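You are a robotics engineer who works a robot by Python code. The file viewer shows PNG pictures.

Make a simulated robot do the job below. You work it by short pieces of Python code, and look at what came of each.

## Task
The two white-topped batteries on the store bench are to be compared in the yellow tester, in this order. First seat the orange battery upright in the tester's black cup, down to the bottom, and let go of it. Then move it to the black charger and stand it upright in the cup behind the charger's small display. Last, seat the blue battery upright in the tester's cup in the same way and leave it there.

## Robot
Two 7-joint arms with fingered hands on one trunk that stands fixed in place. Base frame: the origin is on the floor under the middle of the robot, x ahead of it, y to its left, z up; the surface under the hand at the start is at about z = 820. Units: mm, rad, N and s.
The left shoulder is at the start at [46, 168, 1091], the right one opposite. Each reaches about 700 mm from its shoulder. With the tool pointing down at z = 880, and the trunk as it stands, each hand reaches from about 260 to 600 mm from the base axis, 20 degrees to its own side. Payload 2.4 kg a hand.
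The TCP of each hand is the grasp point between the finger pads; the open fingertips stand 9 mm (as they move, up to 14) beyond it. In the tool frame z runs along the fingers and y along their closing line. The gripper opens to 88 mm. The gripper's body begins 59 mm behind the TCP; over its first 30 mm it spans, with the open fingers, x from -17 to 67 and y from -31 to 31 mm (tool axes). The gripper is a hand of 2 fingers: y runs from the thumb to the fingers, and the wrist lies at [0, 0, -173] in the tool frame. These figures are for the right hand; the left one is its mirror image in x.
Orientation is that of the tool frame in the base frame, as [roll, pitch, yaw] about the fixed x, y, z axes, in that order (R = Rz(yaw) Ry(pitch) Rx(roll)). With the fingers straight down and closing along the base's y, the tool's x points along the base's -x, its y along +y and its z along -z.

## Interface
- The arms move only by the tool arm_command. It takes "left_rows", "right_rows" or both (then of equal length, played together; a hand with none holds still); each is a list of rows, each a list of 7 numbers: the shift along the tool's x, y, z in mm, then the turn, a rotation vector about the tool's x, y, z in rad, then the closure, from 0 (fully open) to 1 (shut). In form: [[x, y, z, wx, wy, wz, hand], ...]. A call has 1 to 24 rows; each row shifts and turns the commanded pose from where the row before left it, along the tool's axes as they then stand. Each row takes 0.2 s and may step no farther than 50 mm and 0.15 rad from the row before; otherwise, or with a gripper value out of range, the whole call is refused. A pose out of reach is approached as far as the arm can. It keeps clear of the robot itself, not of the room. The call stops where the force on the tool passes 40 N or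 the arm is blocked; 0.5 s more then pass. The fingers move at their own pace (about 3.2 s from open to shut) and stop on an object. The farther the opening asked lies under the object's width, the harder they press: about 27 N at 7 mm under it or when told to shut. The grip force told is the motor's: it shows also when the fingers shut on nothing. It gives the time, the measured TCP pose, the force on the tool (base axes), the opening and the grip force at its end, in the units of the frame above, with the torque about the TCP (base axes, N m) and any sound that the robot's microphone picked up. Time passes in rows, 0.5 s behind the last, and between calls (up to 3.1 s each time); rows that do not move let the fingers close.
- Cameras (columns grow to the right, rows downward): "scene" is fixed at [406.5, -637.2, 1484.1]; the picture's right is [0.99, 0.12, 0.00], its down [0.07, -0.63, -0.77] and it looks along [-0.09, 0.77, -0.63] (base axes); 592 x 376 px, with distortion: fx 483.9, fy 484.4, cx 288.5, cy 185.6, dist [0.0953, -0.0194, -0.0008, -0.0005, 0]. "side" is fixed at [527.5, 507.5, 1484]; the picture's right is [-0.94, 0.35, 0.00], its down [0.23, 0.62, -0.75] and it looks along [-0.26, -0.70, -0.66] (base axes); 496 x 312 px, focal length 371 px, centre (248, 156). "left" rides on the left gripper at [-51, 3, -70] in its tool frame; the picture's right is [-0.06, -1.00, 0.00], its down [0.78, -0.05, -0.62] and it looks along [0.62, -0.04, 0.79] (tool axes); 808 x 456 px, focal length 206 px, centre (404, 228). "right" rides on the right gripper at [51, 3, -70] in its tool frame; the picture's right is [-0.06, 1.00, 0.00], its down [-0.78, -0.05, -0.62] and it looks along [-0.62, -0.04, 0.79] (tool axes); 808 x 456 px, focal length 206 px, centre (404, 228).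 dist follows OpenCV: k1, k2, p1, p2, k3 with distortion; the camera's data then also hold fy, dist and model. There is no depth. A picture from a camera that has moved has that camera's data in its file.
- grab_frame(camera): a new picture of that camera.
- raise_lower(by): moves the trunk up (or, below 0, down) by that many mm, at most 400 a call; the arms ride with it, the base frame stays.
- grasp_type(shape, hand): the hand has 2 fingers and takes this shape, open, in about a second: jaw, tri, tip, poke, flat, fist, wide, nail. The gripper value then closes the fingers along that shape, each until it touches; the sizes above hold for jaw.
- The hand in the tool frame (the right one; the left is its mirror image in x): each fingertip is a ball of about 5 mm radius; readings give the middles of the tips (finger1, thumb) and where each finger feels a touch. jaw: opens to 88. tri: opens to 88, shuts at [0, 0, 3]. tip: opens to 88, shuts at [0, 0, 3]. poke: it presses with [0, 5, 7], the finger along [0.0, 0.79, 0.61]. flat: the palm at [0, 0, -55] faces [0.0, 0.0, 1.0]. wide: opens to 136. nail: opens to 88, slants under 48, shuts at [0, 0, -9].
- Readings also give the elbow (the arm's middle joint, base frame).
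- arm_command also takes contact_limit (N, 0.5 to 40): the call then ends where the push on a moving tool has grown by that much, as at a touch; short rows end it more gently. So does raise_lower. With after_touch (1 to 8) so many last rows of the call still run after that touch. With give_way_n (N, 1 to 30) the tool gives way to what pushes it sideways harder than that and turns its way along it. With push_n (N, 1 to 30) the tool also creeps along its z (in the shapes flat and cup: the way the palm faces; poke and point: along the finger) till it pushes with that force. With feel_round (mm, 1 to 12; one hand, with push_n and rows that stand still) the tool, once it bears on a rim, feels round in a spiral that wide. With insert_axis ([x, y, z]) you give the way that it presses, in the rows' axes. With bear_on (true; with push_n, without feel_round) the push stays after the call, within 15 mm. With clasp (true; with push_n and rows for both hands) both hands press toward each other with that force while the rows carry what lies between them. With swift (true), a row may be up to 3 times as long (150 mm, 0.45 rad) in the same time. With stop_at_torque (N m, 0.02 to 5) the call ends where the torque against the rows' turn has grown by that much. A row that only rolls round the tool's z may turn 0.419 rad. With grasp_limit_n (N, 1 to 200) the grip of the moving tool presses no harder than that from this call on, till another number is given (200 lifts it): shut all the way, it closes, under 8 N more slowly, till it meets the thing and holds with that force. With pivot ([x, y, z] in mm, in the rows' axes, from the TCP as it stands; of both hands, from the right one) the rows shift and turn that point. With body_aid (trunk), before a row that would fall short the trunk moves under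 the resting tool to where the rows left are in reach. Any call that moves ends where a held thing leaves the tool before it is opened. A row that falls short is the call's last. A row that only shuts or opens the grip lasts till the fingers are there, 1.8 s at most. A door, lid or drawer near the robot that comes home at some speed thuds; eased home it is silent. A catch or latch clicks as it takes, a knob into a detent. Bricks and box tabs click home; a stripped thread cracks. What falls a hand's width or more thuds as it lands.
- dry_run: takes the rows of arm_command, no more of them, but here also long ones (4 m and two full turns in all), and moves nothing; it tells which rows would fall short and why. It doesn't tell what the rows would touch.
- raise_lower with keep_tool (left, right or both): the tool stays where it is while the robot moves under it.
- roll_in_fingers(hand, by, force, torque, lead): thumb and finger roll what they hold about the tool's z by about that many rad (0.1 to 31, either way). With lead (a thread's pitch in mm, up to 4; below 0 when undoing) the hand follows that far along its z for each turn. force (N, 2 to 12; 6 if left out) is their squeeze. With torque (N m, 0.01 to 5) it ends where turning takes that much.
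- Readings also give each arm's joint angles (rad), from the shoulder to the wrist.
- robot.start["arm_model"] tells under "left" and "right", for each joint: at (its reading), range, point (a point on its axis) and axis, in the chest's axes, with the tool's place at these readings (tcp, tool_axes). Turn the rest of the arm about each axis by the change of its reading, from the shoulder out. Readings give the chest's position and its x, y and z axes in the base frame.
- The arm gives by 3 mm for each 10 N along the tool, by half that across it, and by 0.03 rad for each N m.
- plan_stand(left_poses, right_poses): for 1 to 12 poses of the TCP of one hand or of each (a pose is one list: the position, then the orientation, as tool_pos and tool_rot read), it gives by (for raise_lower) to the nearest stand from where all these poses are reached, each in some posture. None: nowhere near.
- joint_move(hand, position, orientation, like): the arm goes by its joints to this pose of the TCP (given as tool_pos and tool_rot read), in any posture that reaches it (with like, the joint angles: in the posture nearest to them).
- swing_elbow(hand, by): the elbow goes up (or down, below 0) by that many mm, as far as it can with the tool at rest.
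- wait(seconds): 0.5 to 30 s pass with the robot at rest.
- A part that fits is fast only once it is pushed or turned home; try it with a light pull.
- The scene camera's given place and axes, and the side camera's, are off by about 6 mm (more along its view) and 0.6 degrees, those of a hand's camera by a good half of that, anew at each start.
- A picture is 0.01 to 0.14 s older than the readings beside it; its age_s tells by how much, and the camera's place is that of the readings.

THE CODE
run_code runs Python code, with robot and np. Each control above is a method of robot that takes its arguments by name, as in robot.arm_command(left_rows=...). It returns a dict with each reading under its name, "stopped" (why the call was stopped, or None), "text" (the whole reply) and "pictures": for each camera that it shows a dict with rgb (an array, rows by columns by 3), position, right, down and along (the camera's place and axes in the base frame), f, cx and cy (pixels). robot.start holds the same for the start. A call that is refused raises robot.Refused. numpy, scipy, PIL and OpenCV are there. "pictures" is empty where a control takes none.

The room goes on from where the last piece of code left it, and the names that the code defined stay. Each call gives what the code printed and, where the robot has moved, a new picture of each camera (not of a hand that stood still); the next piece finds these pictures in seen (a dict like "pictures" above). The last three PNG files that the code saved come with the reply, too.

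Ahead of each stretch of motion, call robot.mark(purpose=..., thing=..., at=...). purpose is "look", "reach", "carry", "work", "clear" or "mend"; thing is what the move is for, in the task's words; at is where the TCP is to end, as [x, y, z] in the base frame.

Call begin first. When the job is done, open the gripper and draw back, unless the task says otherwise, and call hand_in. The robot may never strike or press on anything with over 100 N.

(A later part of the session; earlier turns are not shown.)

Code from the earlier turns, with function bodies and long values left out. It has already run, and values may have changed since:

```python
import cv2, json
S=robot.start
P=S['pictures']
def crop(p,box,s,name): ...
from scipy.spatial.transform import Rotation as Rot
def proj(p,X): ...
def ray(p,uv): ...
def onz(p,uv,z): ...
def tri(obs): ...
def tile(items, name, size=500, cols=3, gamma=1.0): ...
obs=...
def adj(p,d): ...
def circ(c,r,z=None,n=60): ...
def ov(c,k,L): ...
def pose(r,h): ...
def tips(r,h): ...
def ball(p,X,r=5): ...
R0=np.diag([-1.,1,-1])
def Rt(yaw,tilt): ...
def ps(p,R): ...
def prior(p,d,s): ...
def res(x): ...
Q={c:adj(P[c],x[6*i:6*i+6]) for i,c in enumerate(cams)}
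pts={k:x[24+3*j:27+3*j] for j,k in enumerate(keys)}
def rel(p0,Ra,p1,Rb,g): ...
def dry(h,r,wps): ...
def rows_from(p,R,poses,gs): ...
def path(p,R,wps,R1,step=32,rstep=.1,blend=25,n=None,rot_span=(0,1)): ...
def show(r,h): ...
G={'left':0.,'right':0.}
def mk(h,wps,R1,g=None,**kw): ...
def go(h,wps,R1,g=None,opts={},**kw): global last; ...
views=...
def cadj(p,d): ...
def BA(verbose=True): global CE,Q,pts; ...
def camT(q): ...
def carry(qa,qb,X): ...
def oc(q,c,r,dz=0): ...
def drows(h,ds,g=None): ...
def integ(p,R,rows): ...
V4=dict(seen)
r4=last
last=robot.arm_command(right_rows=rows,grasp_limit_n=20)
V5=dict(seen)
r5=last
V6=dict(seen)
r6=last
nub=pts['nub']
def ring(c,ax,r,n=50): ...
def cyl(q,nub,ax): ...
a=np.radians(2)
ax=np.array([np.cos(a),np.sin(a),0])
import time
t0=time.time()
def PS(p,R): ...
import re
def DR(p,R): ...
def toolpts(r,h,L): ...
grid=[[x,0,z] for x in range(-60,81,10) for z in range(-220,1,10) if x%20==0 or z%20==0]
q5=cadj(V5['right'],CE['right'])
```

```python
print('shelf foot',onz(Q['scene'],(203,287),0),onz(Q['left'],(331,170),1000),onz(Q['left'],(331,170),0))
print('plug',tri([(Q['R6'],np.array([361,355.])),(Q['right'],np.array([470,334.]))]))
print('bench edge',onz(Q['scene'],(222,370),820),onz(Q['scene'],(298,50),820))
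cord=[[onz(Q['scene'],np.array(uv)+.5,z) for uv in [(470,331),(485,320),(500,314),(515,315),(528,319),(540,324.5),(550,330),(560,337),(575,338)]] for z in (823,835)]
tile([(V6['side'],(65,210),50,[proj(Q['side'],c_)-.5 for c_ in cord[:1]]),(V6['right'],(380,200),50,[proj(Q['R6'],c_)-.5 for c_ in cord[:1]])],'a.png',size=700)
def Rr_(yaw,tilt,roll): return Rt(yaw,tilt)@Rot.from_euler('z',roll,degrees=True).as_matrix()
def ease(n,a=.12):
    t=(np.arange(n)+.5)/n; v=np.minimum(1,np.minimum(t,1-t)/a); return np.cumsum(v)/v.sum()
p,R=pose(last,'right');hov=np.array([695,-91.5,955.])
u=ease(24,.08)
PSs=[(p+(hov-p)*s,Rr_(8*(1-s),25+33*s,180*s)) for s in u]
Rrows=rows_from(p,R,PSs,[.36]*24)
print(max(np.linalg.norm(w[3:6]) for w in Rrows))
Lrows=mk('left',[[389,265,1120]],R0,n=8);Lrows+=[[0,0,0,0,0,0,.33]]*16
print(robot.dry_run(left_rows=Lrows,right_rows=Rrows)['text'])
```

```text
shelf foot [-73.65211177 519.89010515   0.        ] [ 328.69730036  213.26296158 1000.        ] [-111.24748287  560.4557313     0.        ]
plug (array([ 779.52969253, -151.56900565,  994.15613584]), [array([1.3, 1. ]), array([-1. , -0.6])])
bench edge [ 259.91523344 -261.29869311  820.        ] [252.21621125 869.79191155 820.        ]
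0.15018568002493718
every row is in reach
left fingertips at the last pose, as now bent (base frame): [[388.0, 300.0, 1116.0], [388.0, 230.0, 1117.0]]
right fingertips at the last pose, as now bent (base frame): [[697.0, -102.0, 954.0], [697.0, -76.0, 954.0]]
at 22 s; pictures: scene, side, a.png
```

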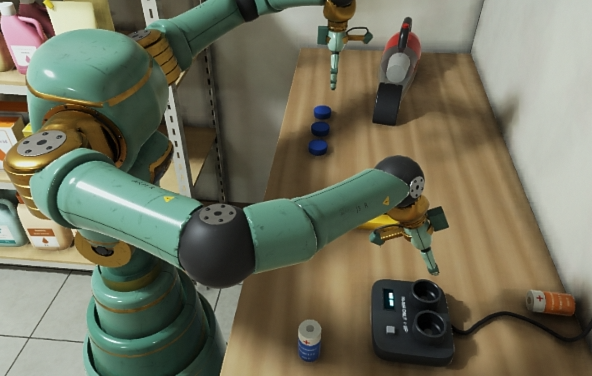

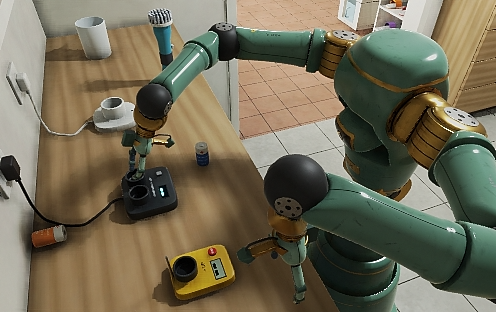

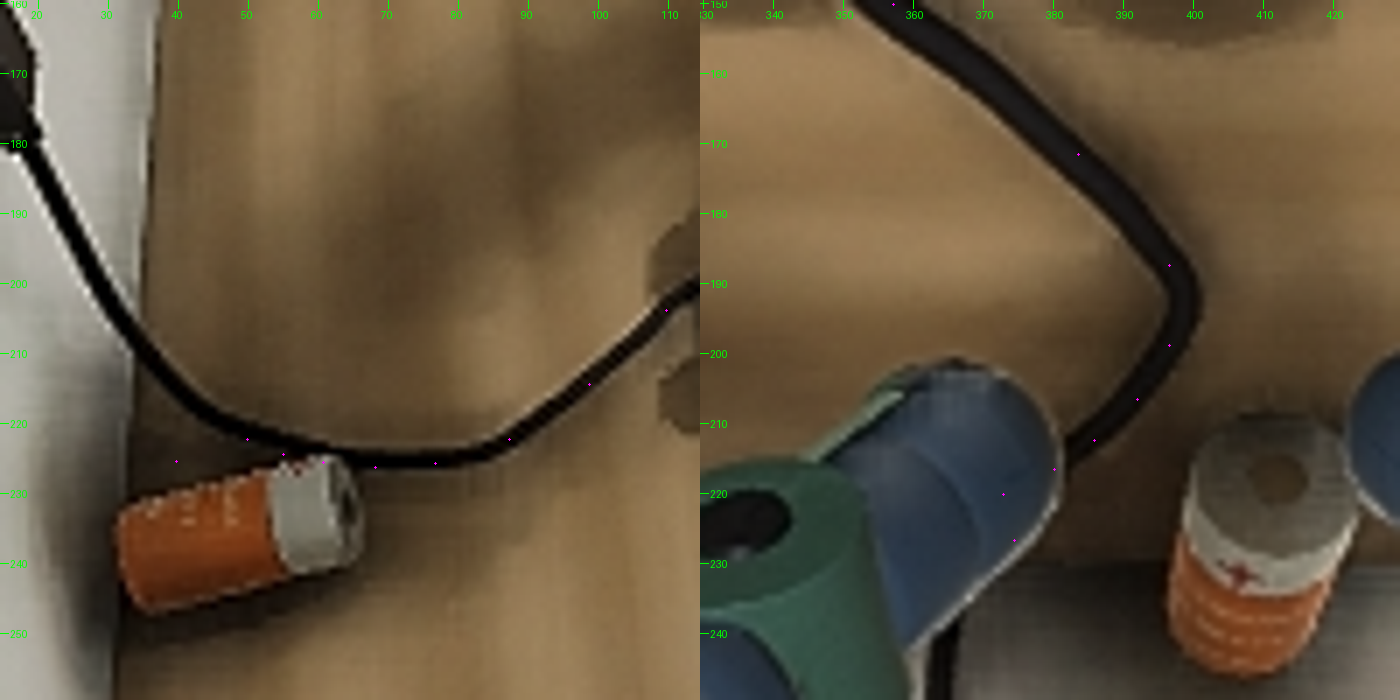

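```python
u=ease(24,.06)
PSs=[(p+(hov-p)*s,Rr_(8*(1-s),25+33*s,180*s)) for s in u]
Rrows=rows_from(p,R,PSs,[.36]*24)
robot.mark(purpose='mend',thing='orange battery',at=[742,-92,838])
last=robot.arm_command(left_rows=Lrows,right_rows=Rrows);G['right']=.36;show(last,'right');print(last['left_tool_pos'],last['left_elbow'])
assert last['stopped'] is None and np.linalg.norm(np.array(last['right_tool_pos'])-hov)<6 and last['left_tool_pos'][2]>1110
last=robot.raise_lower(by=-200,keep_tool='right');print(last['text'])
```

```text
stopped: None t 27.8
right_tool_pos: [694.5, -90.8, 955.8]
right_tool_rot: [3.131, -1.008, 0.01]
right_force: [0.8, -0.5, -0.5]
right_torque: [0.03, 0.01, 0.05]
right_grip_width: 54.6
right_grip_force: 0.0
right_shape: jaw
right_fingertips: [[-0.4, 33.3, 4.2], [-0.6, -33.7, 2.5]]
right_joint angles: [1.491, 0.178, -1.272, 0.719, 0.614, -0.764, 2.342]
right_elbow: [311.1, -192.5, 1052.0]
right joints allow a turn about the tool's z of: [1.571, -5.76]
chest position: [30.8, 1.0, 1093.5]
[389.5, 264.3, 1119.3] [182.1, 377.8, 1193.7]
t: 31.4
left_tool_pos: [387.5, 264.4, 919.4]
left_tool_rot: [3.14, 0.0, -3.141]
left_force: [0.2, 0.4, -0.1]
left_torque: [0.04, 0.01, 0.01]
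left_grip_width: 60.3
left_grip_force: 0.0
left_shape: jaw
left_fingertips: [[0.5, 34.6, 4.7], [-0.2, -35.2, 2.8]]
left_joint angles: [2.466, 1.087, -1.621, 1.749, -1.166, 2.014, -0.826]
left_elbow: [207.4, 397.5, 978.9]
right_tool_pos: [693.6, -90.7, 957.1]
right_tool_rot: [3.139, -1.011, 0.006]
right_force: [-0.2, -0.1, -0.8]
right_torque: [-0.05, -0.04, 0.01]
right_grip_width: 54.6
right_grip_force: 0.1
right_shape: jaw
right_fingertips: [[-0.4, 33.3, 4.2], [-0.6, -33.7, 2.5]]
right_joint angles: [1.99, 0.239, -1.15, 0.897, 0.815, -1.189, 2.197]
right_elbow: [346.9, -209.0, 946.6]
trunk travel left (down, up): [-122.0, 728.0]
chest position: [67.3, 0.6, 894.8]
chest axes: [[0.9664, -0.0002, -0.257], [0.0, 1.0, -0.0009], [0.257, 0.0009, 0.9664]]
at 31 s; pictures: scene, right, left, side
```

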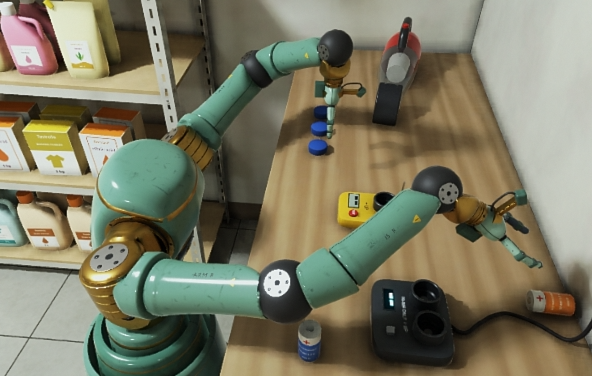

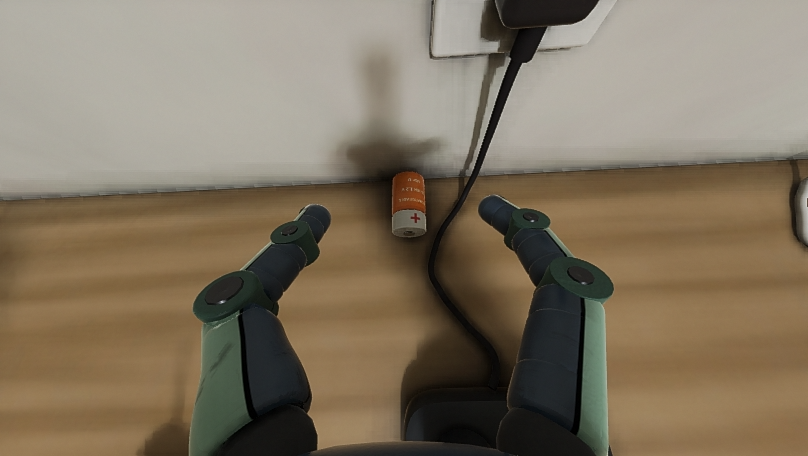

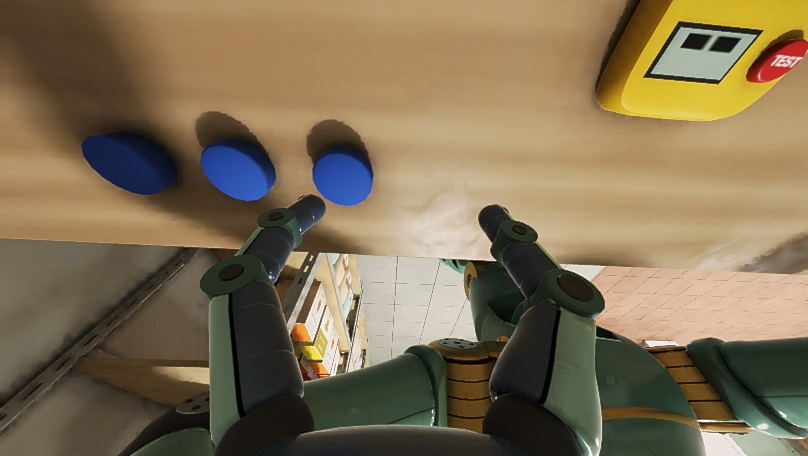

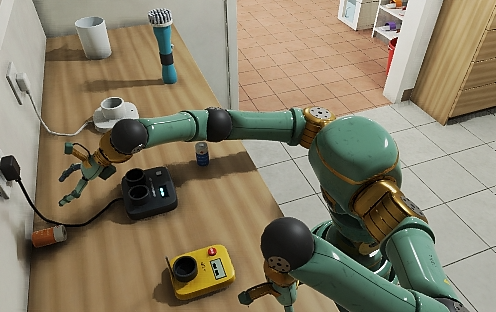

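```python
V7=dict(seen);r7=last
q7=cadj(V7['right'],CE['right'])
a=np.radians(-.5);ax=np.array([np.cos(a),np.sin(a),0])
tile([(V7['right'],(409,205),42,cyl(q7,pts['nub'],ax)),(V7['scene'],(530,260),35,[ball(Q['scene'],X) for X in tips(r7,'right')]),(V7['side'],(68,190),30,[ball(Q['side'],X) for X in tips(r7,'right')])],'a.png',size=600,gamma=.6)
def shoulder(r): return np.array(r['chest position'])+np.array([15.9,-167.5,.1])@np.array(r['chest axes'])
def elbow(sh,w,sw):
    d=np.linalg.norm(w-sh);e=(w-sh)/d;a=(271.8**2-251.2**2+d*d)/(2*d);h=np.sqrt(max(0,271.8**2-a*a))
    out=np.cross(e,[0,0,1]);out/=np.linalg.norm(out);up=np.cross(out,e)
    return sh+a*e+h*(np.cos(sw)*out+np.sin(sw)*up),d,out,up
def swivel(r):
    sh=shoulder(r);p,R=pose(r,'right');w=p-173*R[:,2];_,d,out,up=elbow(sh,w,0);v=np.array(r['right_elbow'])-sh
    return np.arctan2(v@up,v@out),d
def clear(sh,E,w,C):
    m=1e9
    for a,b,ra,rb in[(sh,E,42,42),(E,w,42,32)]:
        for t in np.linspace(0,1,40): m=min(m,np.linalg.norm(C-(a+(b-a)*t),axis=1).min()-(ra+(rb-ra)*t))
    return round(m)
sh=shoulder(r7);sw,d=swivel(r7);print(sh,sw,d)
CB=circ(pts['bl'],16.5);CC=np.r_[circ(pts['c1'],23),circ(pts['c2'],23)]
RG=Rr_(0,58,180)
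for q in [[694,-91,957],[720,-91.5,925],[734,-91.5,880],[738,-91.5,860],[740,-91.5,838]]:
    w=np.array(q)-173*RG[:,2]
    print(q,[(elbow(sh,w,s)[0].round(),round(elbow(sh,w,s)[1]),clear(sh,elbow(sh,w,s)[0],w,CB),clear(sh,elbow(sh,w,s)[0],w,CC)) for s in (sw,-.6,.5)])
print(dry('right',last,[([720,-91.5,925],RG),([734,-91.5,880],RG),([740,-91.5,838],RG),([743,-91.5,838],RG)]))
```

```text
[  82.69146 -166.90309  890.96109] -0.32264306748457355 496.2813692164702
[694, -91, 957] [(array([ 346., -203.,  949.]), 496, 31, 121), (array([ 351., -192.,  929.]), 496, 14, 112), (array([ 324., -200., 1011.]), 496, 95, 141)]
[720, -91.5, 925] [(array([ 350., -177.,  940.]), 512, 29, 92), (array([ 352., -170.,  927.]), 512, 21, 87), (array([ 339., -175.,  981.]), 512, 69, 106)]
[734, -91.5, 880] [(array([ 353., -166.,  920.]), 517, 18, 54), (array([ 354., -161.,  910.]), 517, 16, 51), (array([ 347., -164.,  952.]), 517, 45, 64)]
[738, -91.5, 860] [(array([ 354., -162.,  911.]), 518, 15, 37), (array([ 354., -158.,  902.]), 518, 14, 35), (array([ 350., -160.,  940.]), 518, 36, 45)]
[740, -91.5, 838] [(array([ 354., -163.,  899.]), 518, 8, 18), (array([ 354., -158.,  890.]), 518, 10, 16), (array([ 352., -160.,  929.]), 518, 27, 26)]
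every row is in reach
right fingertips at the last pose, as now bent (base frame): [[747.0, -124.0, 834.0], [747.0, -57.0, 835.0]]
at 31 s; pictures: scene, side, a.png
```

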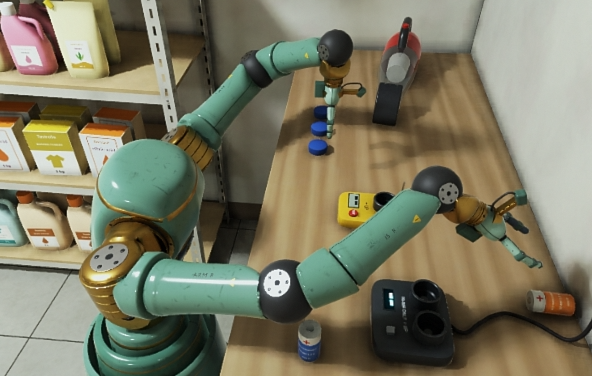

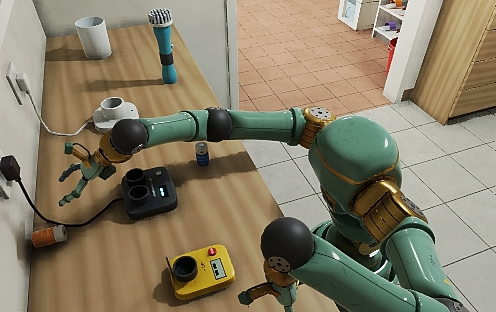

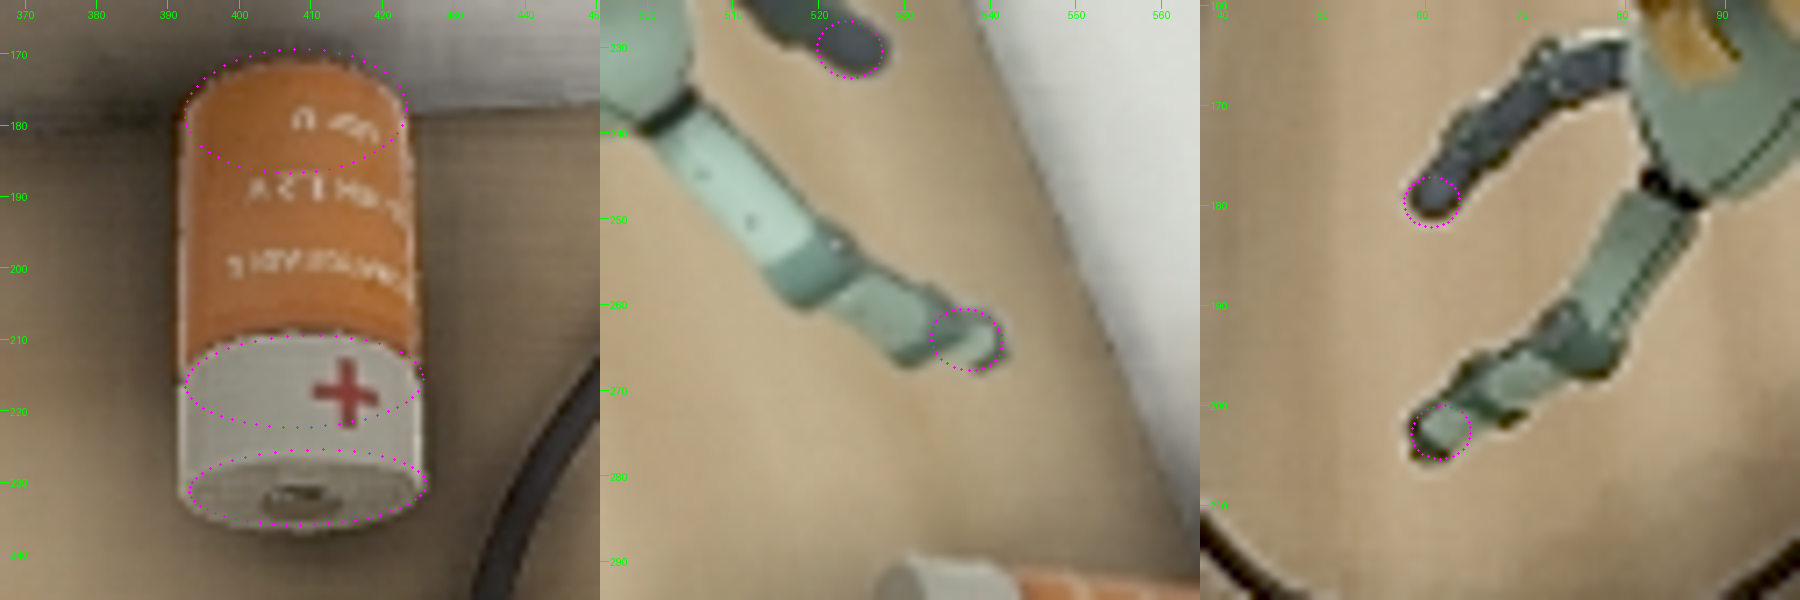

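```python
views['R7']=('right',V7['right']);obs['nub']['R7']=(408.7,233.2)
last=robot.swing_elbow(hand='right',by=60);show(last,'right');print(swivel(last))
assert swivel(last)[0]>.1
r=go('right',[[720,-91,925],[734,-91,880],[737,-91,866]],RG,step=22);print(swivel(last))
p,R=pose(last,'right');print(clear(shoulder(last),np.array(last['right_elbow']),p-173*R[:,2],CB),clear(shoulder(last),np.array(last['right_elbow']),p-173*R[:,2],CC))
```

```text
stopped: None t 32.6
right_tool_pos: [693.9, -91.1, 956.7]
right_tool_rot: [3.138, -1.01, 0.004]
right_force: [-0.5, 0.4, 0.2]
right_torque: [-0.01, 0.01, 0.02]
right_grip_width: 54.6
right_grip_force: 0.0
right_shape: jaw
right_fingertips: [[-0.4, 33.3, 4.2], [-0.6, -33.7, 2.5]]
right_joint angles: [2.313, 0.25, -1.92, 0.894, 1.412, -0.89, 2.363]
right_elbow: [324.5, -210.0, 1005.8]
chest position: [66.6, 1.9, 893.0]
(np.float64(0.41233869787880917), np.float64(497.6155073864407))
stopped: None t 34.4
right_tool_pos: [739.6, -88.8, 866.1]
right_tool_rot: [3.139, -1.011, 0.007]
right_force: [-0.6, 0.1, 0.4]
right_torque: [-0.01, -0.01, 0.02]
right_grip_width: 54.6
right_grip_force: 0.0
right_shape: jaw
right_fingertips: [[-0.4, 33.3, 4.2], [-0.6, -33.7, 2.5]]
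right_joint angles: [2.054, 0.105, -1.878, 0.557, 1.372, -0.723, 2.239]
right_elbow: [350.5, -171.0, 941.9]
right joints allow a turn about the tool's z of: [0.698, -5.236]
chest position: [66.8, 1.9, 893.0]
(np.float64(0.368248136906081), np.float64(521.0422829984414))
32 50
at 34 s; pictures: scene, right, side
```

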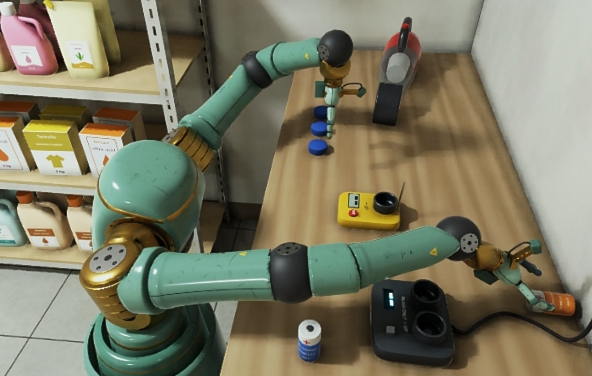

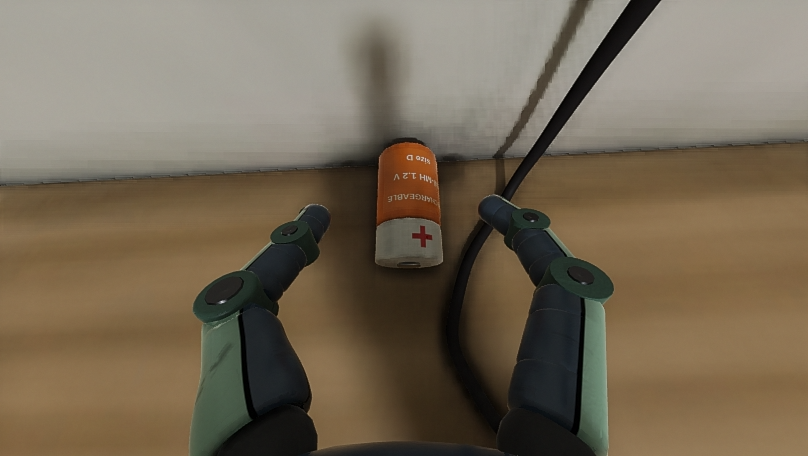

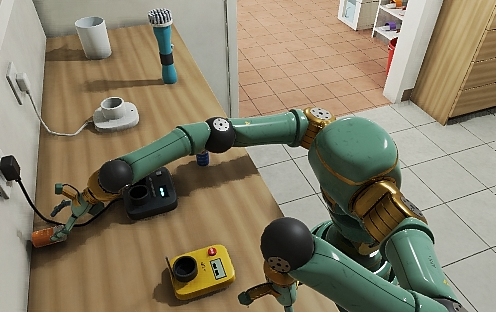

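```python
V8=dict(seen);r8=last
q8=cadj(V8['right'],CE['right'])
def toolfromcam(pic,r,h='right'):
    R=pose(r,h)[1];return pic['position']-R@np.array([51 if h=='right' else -51,3,-70])
for V,r_ in [(P,S),(V4,r4),(V5,r5),(V6,r6),(V7,r7),(V8,r8)]:
    p,R=pose(r_,'right');print((R.T@(V['right']['position']-p)).round(1))
print(toolfromcam(V8['right'],r8))
tile([(V8['right'],(409,205),75,cyl(q8,np.array([726.7,-91.3,836.6]),ax)),(V8['scene'],(545,298),35,[ball(Q['scene'],X) for X in tips(r8,'right')])],'a.png',size=900,gamma=.5)
tile([(V8['right'],(316,218),25,[ball(q8,X) for X in tips(r8,'right')]),(V8['right'],(494,208),25,[ball(q8,X) for X in tips(r8,'right')]),(V6['right'],(402,214),55,[ball(cadj(V6['right'],CE['right']),X) for X in tips(r6,'right')])],'b.png',size=600,gamma=.5)
```

```text
[ 51.8   4.6 -70.5]
[ 51.    3.3 -70.2]
[ 50.4   3.4 -70. ]
[ 50.3   2.8 -70.3]
[ 51.4   3.2 -69.5]
[ 51.7   4.4 -70.6]
[739.41960706 -90.15588564 867.00951369]
at 34 s; pictures: a.png, b.png
```

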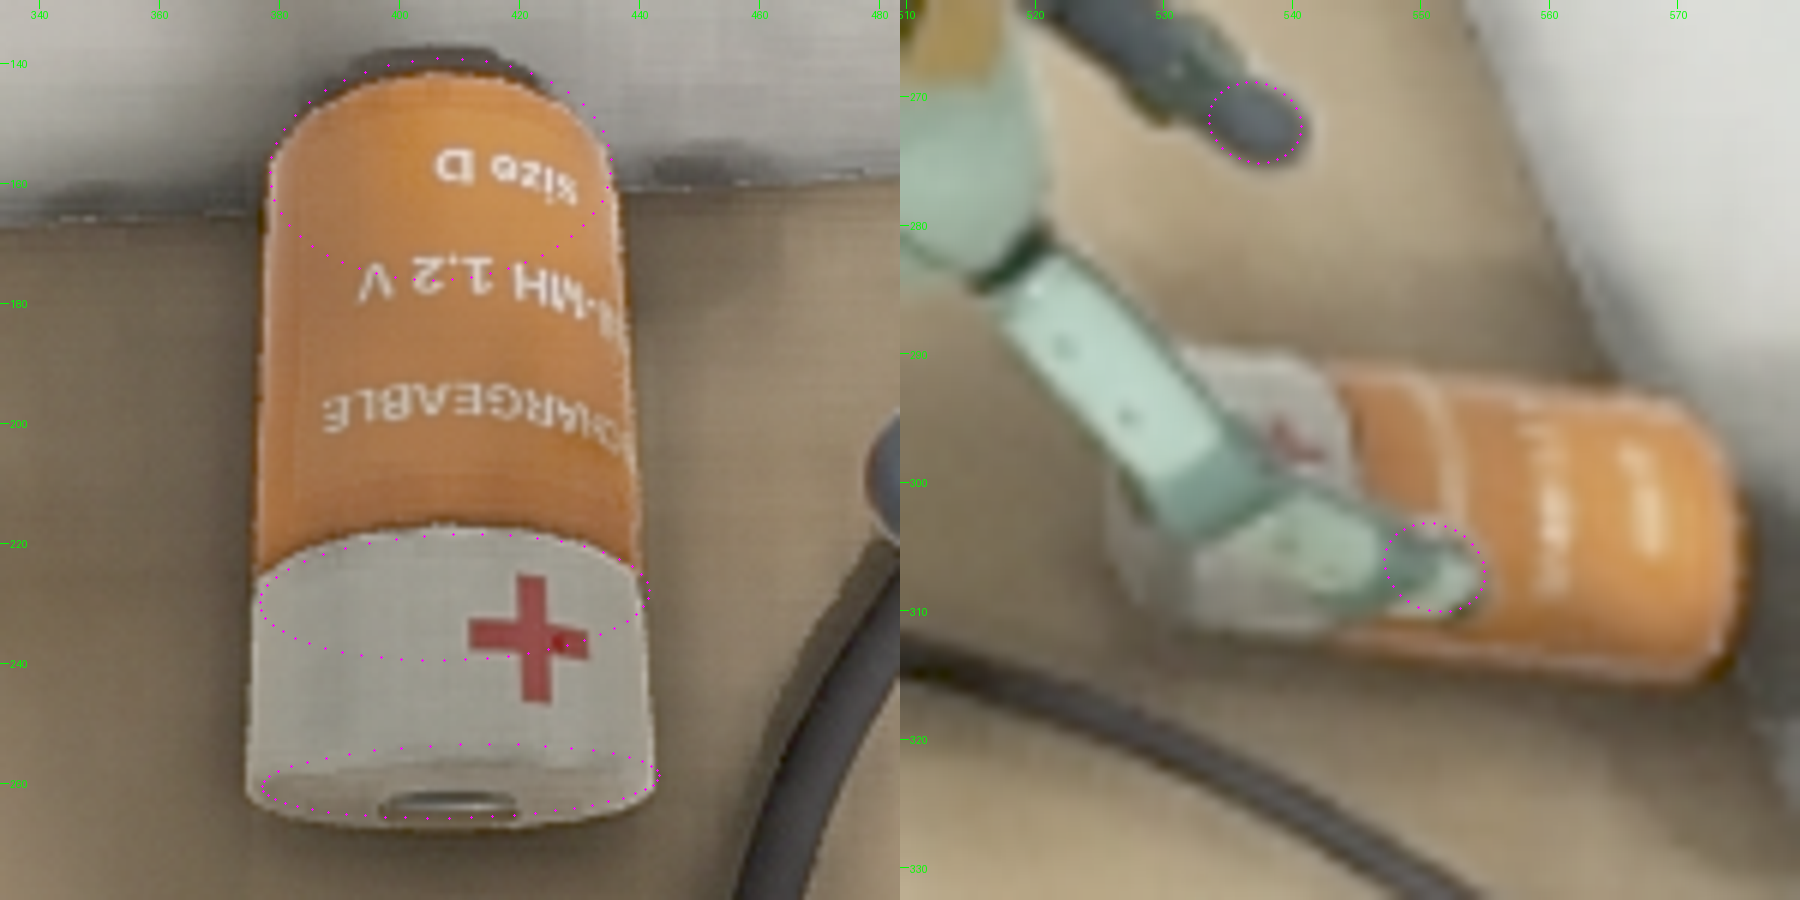

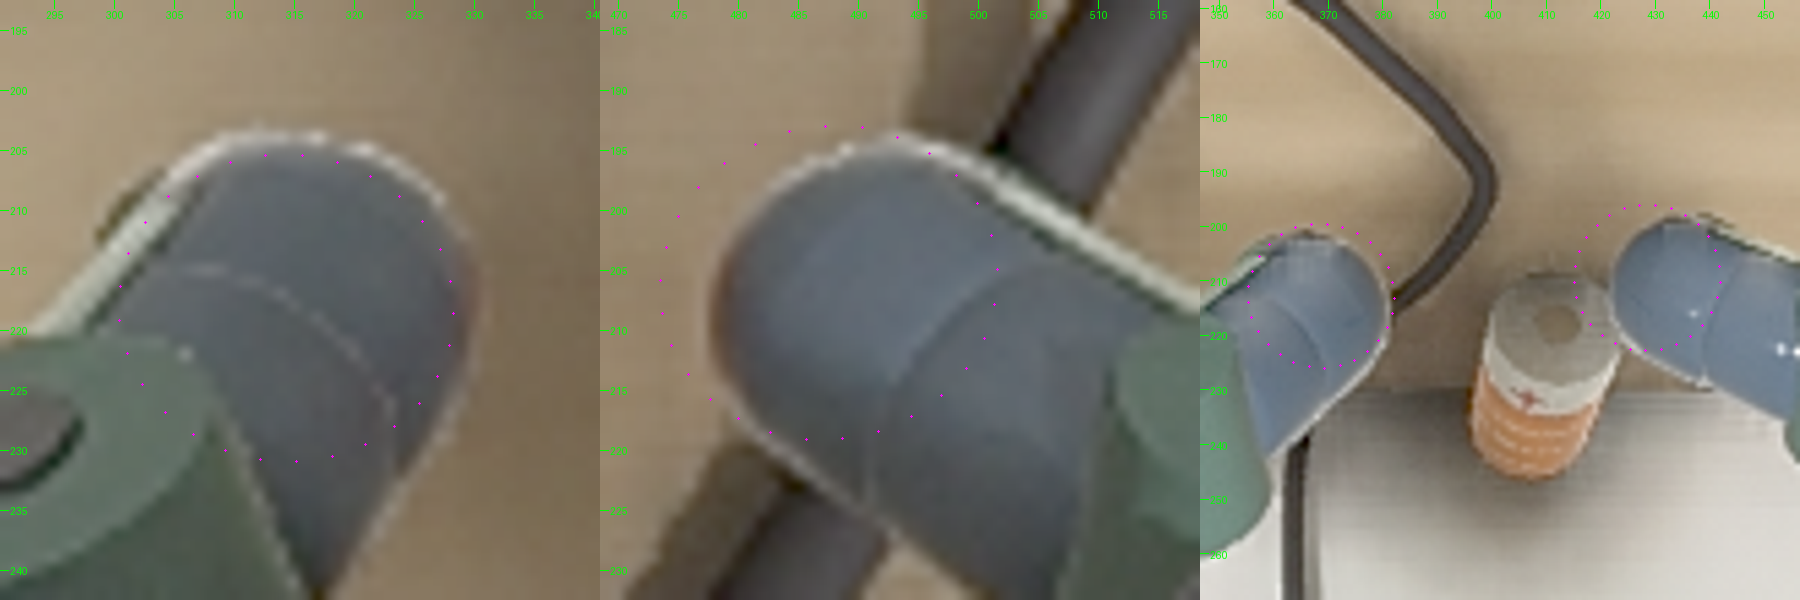

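```python
D=np.array([2.5,-1.0,-29.3])
rows=drows('right',[D*f for f in (.15,.2,.2,.2,.15,.1)])
last=robot.arm_command(right_rows=rows,contact_limit=5);show(last,'right')
p,R=pose(last,'right');print(clear(shoulder(last),np.array(last['right_elbow']),p-173*R[:,2],CB),clear(shoulder(last),np.array(last['right_elbow']),p-173*R[:,2],CC))
def cyl(q,nub,ax): return [proj(q,ring(nub+ax*d,ax,r))-.5 for d,r in [(0,5.5),(1.5,16.3),(18,16.5),(59.7,16.5)]]
V9={c:robot.grab_frame(camera=c)['pictures'][c] for c in ['scene','side','right']};r9=last
q9=cadj(V9['right'],CE['right']);print(toolfromcam(V9['right'],r9))
nb=np.array([726.1,-91,836.6])
tile([(V9['right'],(405,195),100,cyl(q9,nb,ax)),(V9['scene'],(545,305),35,[ball(Q['scene'],X) for X in tips(r9,'right')]+cyl(Q['scene'],nb,ax))],'a.png',size=900,gamma=.5)
```

```text
stopped: None t 36.7
right_tool_pos: [741.1, -91.3, 837.1]
right_tool_rot: [3.139, -1.011, 0.009]
right_force: [0.3, -0.1, -0.5]
right_torque: [-0.01, -0.02, -0.01]
right_grip_width: 54.6
right_grip_force: 0.0
right_shape: jaw
right_fingertips: [[-0.4, 33.3, 4.2], [-0.6, -33.7, 2.5]]
right_joint angles: [2.005, 0.12, -1.897, 0.592, 1.309, -0.677, 2.313]
right_elbow: [351.7, -175.1, 929.2]
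right joints allow a turn about the tool's z of: [0.698, -5.236]
chest position: [66.8, 1.8, 893.0]
19 25
[740.4134544  -91.39145256 837.60951369]
at 37 s; pictures: scene, right, side, a.png
```

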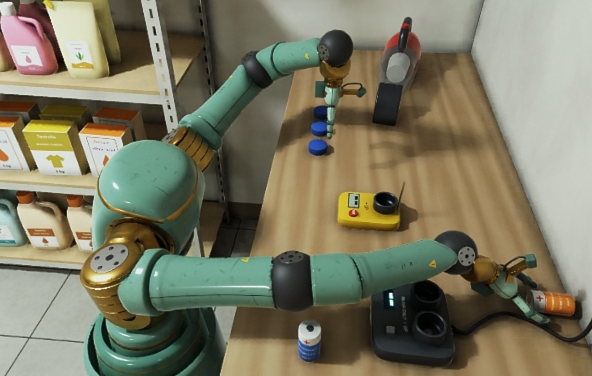

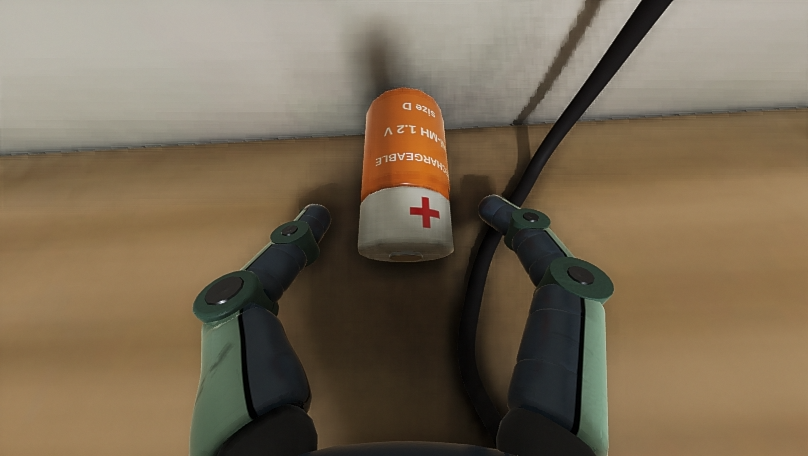

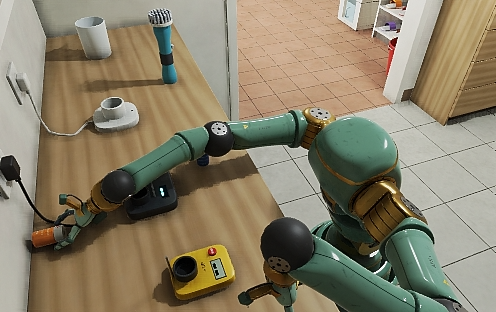

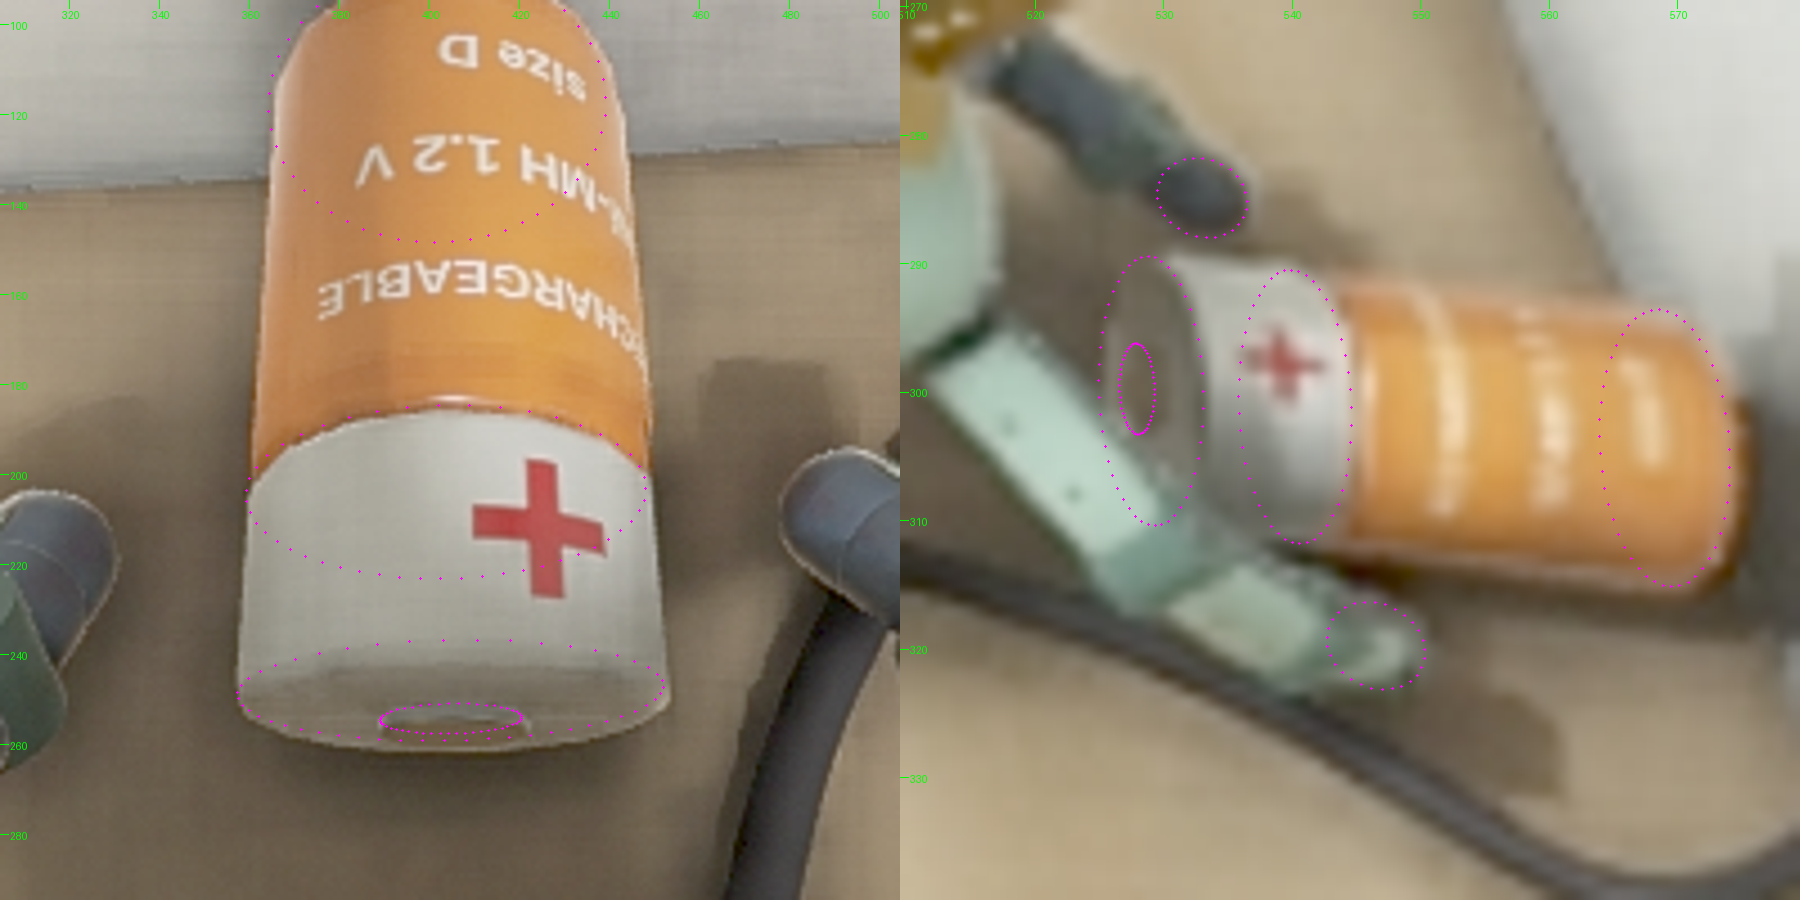

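```python
last=robot.arm_command(right_rows=[[0,0,0,0,0,0,1.]]*2,grasp_limit_n=10);G['right']=1.;show(last,'right')
def grab(cs=('scene','side','right')): return {c:robot.grab_frame(camera=c)['pictures'][c] for c in cs}
V10=grab();r10=last
tile([(V9['right'],(405,180),105),(V10['right'],(405,180),105)],'a.png',size=840,gamma=.6)
```

```text
stopped: None t 39.2
right_tool_pos: [741.2, -91.1, 836.9]
right_tool_rot: [3.139, -1.011, 0.007]
right_force: [-0.5, 1.1, 0.3]
right_mean force: [-0.05, -0.11, -0.05]
right_torque: [0.0, 0.02, 0.02]
right_grip_width: 27.8
right_grip_force: 9.6
right_shape: jaw
right_fingertips: [[0.2, 8.8, 3.4], [0.4, -28.5, 2.1]]
right_touch: [[0.5, 7.6, 3.4], [-0.1, -25.5, 2.1]]
right_joint angles: [2.005, 0.12, -1.897, 0.592, 1.309, -0.677, 2.313]
right_elbow: [351.7, -175.1, 929.2]
right joints allow a turn about the tool's z of: [0.698, -5.236]
chest position: [66.9, 1.9, 893.0]
at 39 s; pictures: scene, right, side, a.png
```

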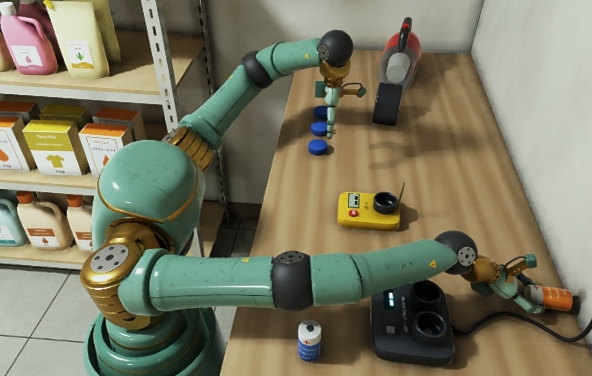

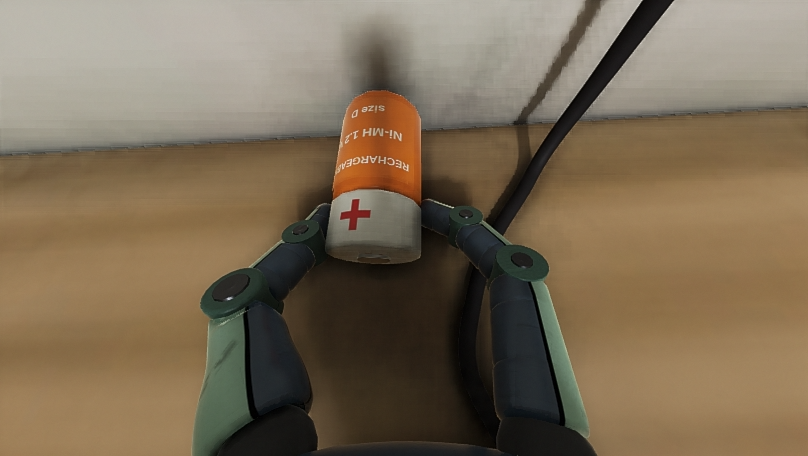

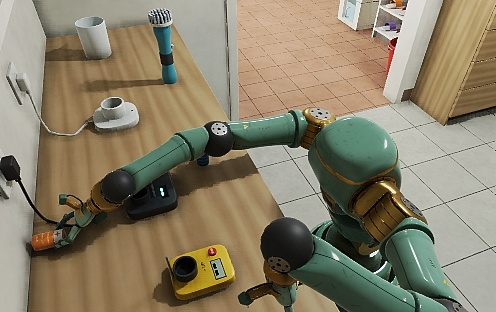

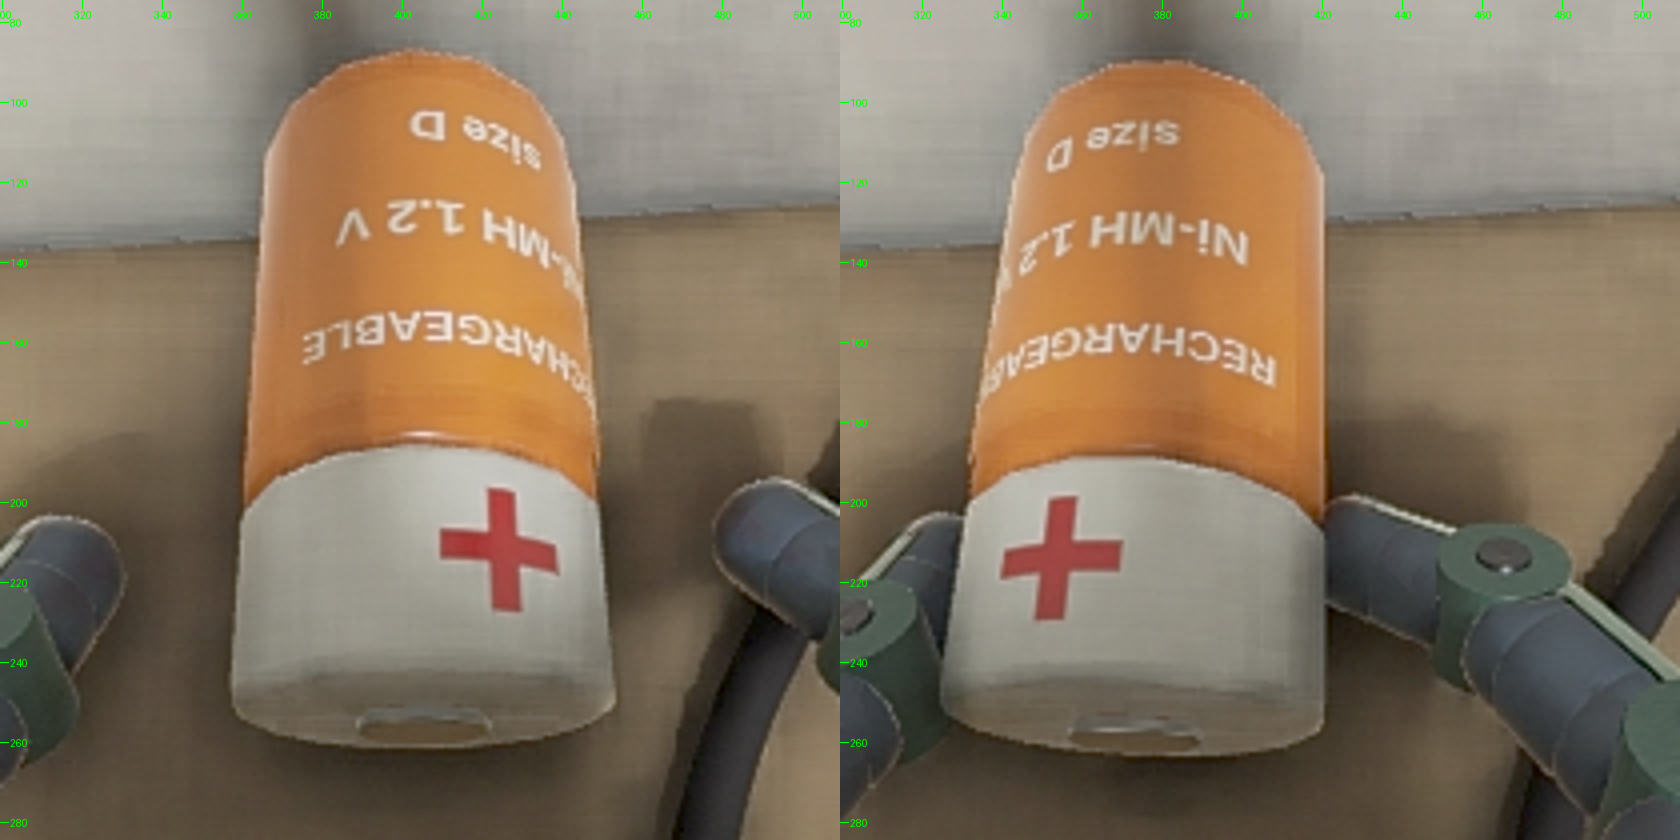

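```python
def track(A,B,box):
    def f(p):
        a=np.asarray(p['rgb']).astype(np.float32)+8
        return cv2.GaussianBlur(np.log(a[...,2]*.5+a[...,1]*.5),(0,0),.7)-cv2.GaussianBlur(np.log(a[...,2]*.5+a[...,1]*.5),(0,0),5)
    a,b=f(A),f(B);x0,y0,x1,y1=box
    t=a[y0:y1,x0:x1];m=cv2.matchTemplate(b[max(0,y0-40):y1+40,x0-40:x1+40],t,cv2.TM_CCOEFF_NORMED);_,_,_,l=cv2.minMaxLoc(m)
    W=np.array([[1,0,x0-40+l[0]],[0,1,max(0,y0-40)+l[1]]],np.float32)
    try: cc,W=cv2.findTransformECC(t,b,W,cv2.MOTION_AFFINE,(3,100,1e-6),None,1)
    except Exception as e: return 'lost'
    c=np.array([(x1-x0)/2,(y1-y0)/2,1])
    return round(cc,2),(W@c-c[:2]-[x0,y0]).round(2),W[:,:2].round(3).ravel()
rows=drows('right',[[-.3,0,-2],[-.6,0,-4],[-.7,0,-5],[-.6,0,-4]])
last=robot.arm_command(right_rows=rows);show(last,'right')
V11=grab();r11=last
BX=[(336,148,416,234),(348,100,405,150)]
for b in BX: print(track(V10['right'],V11['right'],b))
tile([(V10['right'],(385,180),105),(V11['right'],(385,180),105),(V11['scene'],(545,295),40)],'a.png',size=630,gamma=.6)
```

```text
stopped: None t 40.5
right_tool_pos: [737.0, -88.6, 828.4]
right_tool_rot: [-3.132, -1.018, -0.003]
right_force: [3.6, 3.2, 10.2]
right_torque: [0.21, -0.09, -0.05]
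right_grip_width: 11.3
right_grip_force: 9.7
right_shape: jaw
right_fingertips: [[0.4, -9.0, -4.4], [-0.1, -16.7, 0.7]]
right_touch: [-, [-3.1, -17.4, 6.7]]
right_joint angles: [2.014, 0.136, -1.986, 0.651, 1.312, -0.632, 2.405]
right_elbow: [350.3, -179.1, 927.5]
right joints allow a turn about the tool's z of: [0.698, -5.411]
chest position: [67.4, 2.4, 893.6]
(0.25, array([-13.43,  -6.72]), array([ 1.05 ,  0.009, -0.02 ,  0.974], dtype=float32))
(0.39, array([-32.71, -19.78]), array([ 1.032, -0.057, -0.112,  1.129], dtype=float32))
at 40 s; pictures: scene, right, side, a.png
```

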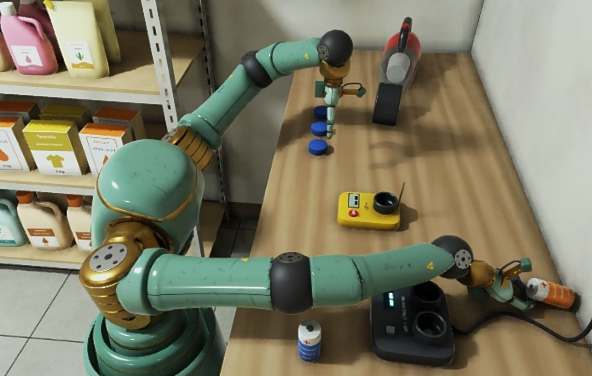

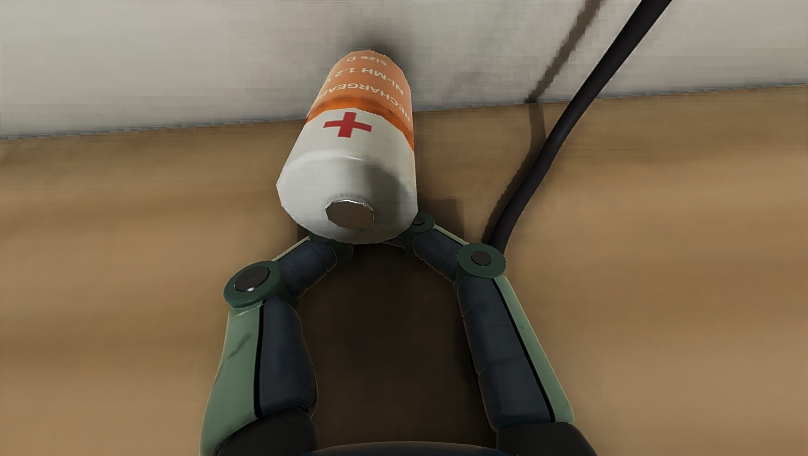

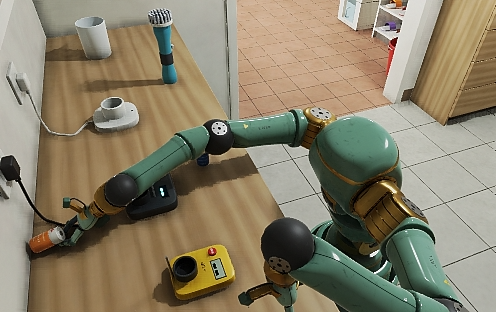

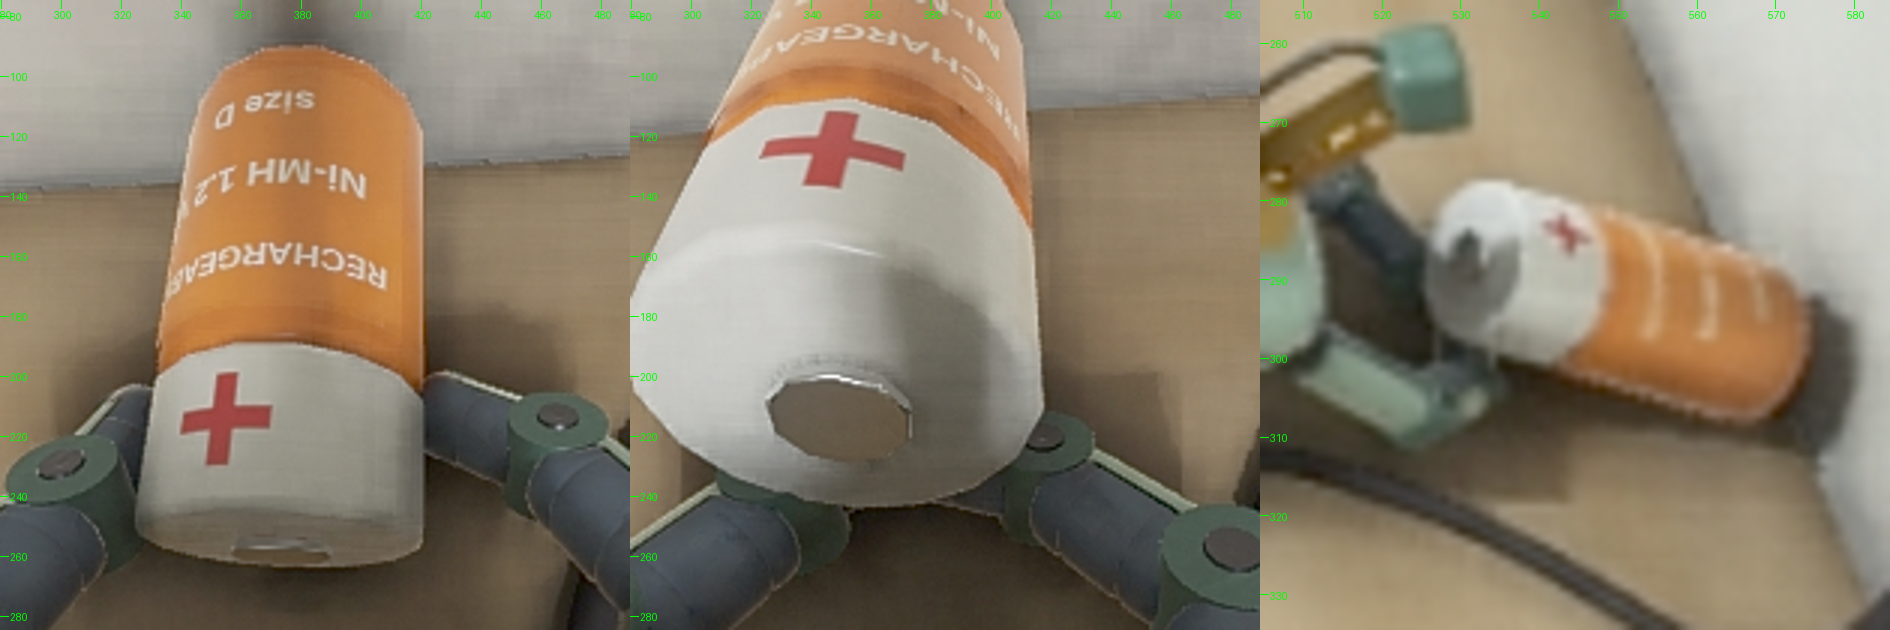

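```python
robot.mark(purpose='mend',thing='orange battery',at=[740,-84,837])
rows=drows('right',[[-.5,1,3.5],[-.5,1,3.5]],g=1.)
rows+=[w[:6]+[g_] for w,g_ in zip(drows('right',[[0,.5,0]]*10),np.linspace(.86,.42,10))]
print(integ(*pose(last,'right'),rows)[-1])
last=robot.arm_command(right_rows=rows);G['right']=.42;show(last,'right')
V12=grab();r12=last
q12=cadj(V12['right'],CE['right']);print(toolfromcam(V12['right'],r12))
nb=np.array([726.1,-82,836.6])
tile([(V12['right'],(395,175),115,cyl(q12,nb,ax)),(V12['scene'],(545,298),40,[ball(Q['scene'],X) for X in tips(r12,'right')]+cyl(Q['scene'],nb,ax))],'a.png',size=900,gamma=.5)
```

```text
[736.  -81.6 835.4]
stopped: None t 44.4
right_tool_pos: [737.8, -83.4, 829.0]
right_tool_rot: [3.137, -1.01, 0.007]
right_force: [0.7, -0.7, -0.5]
right_torque: [-0.01, 0.01, 0.0]
right_grip_width: 54.5
right_grip_force: 0.1
right_shape: jaw
right_fingertips: [[0.1, 33.2, 3.0], [-0.5, -32.9, 2.4]]
right_joint angles: [2.019, 0.122, -1.981, 0.648, 1.311, -0.653, 2.403]
right_elbow: [352.2, -175.9, 931.3]
right joints allow a turn about the tool's z of: [0.524, -5.411]
chest position: [68.4, 1.1, 893.1]
[738.04483749 -85.4964331  829.57439014]
at 44 s; pictures: scene, right, side, a.png
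```

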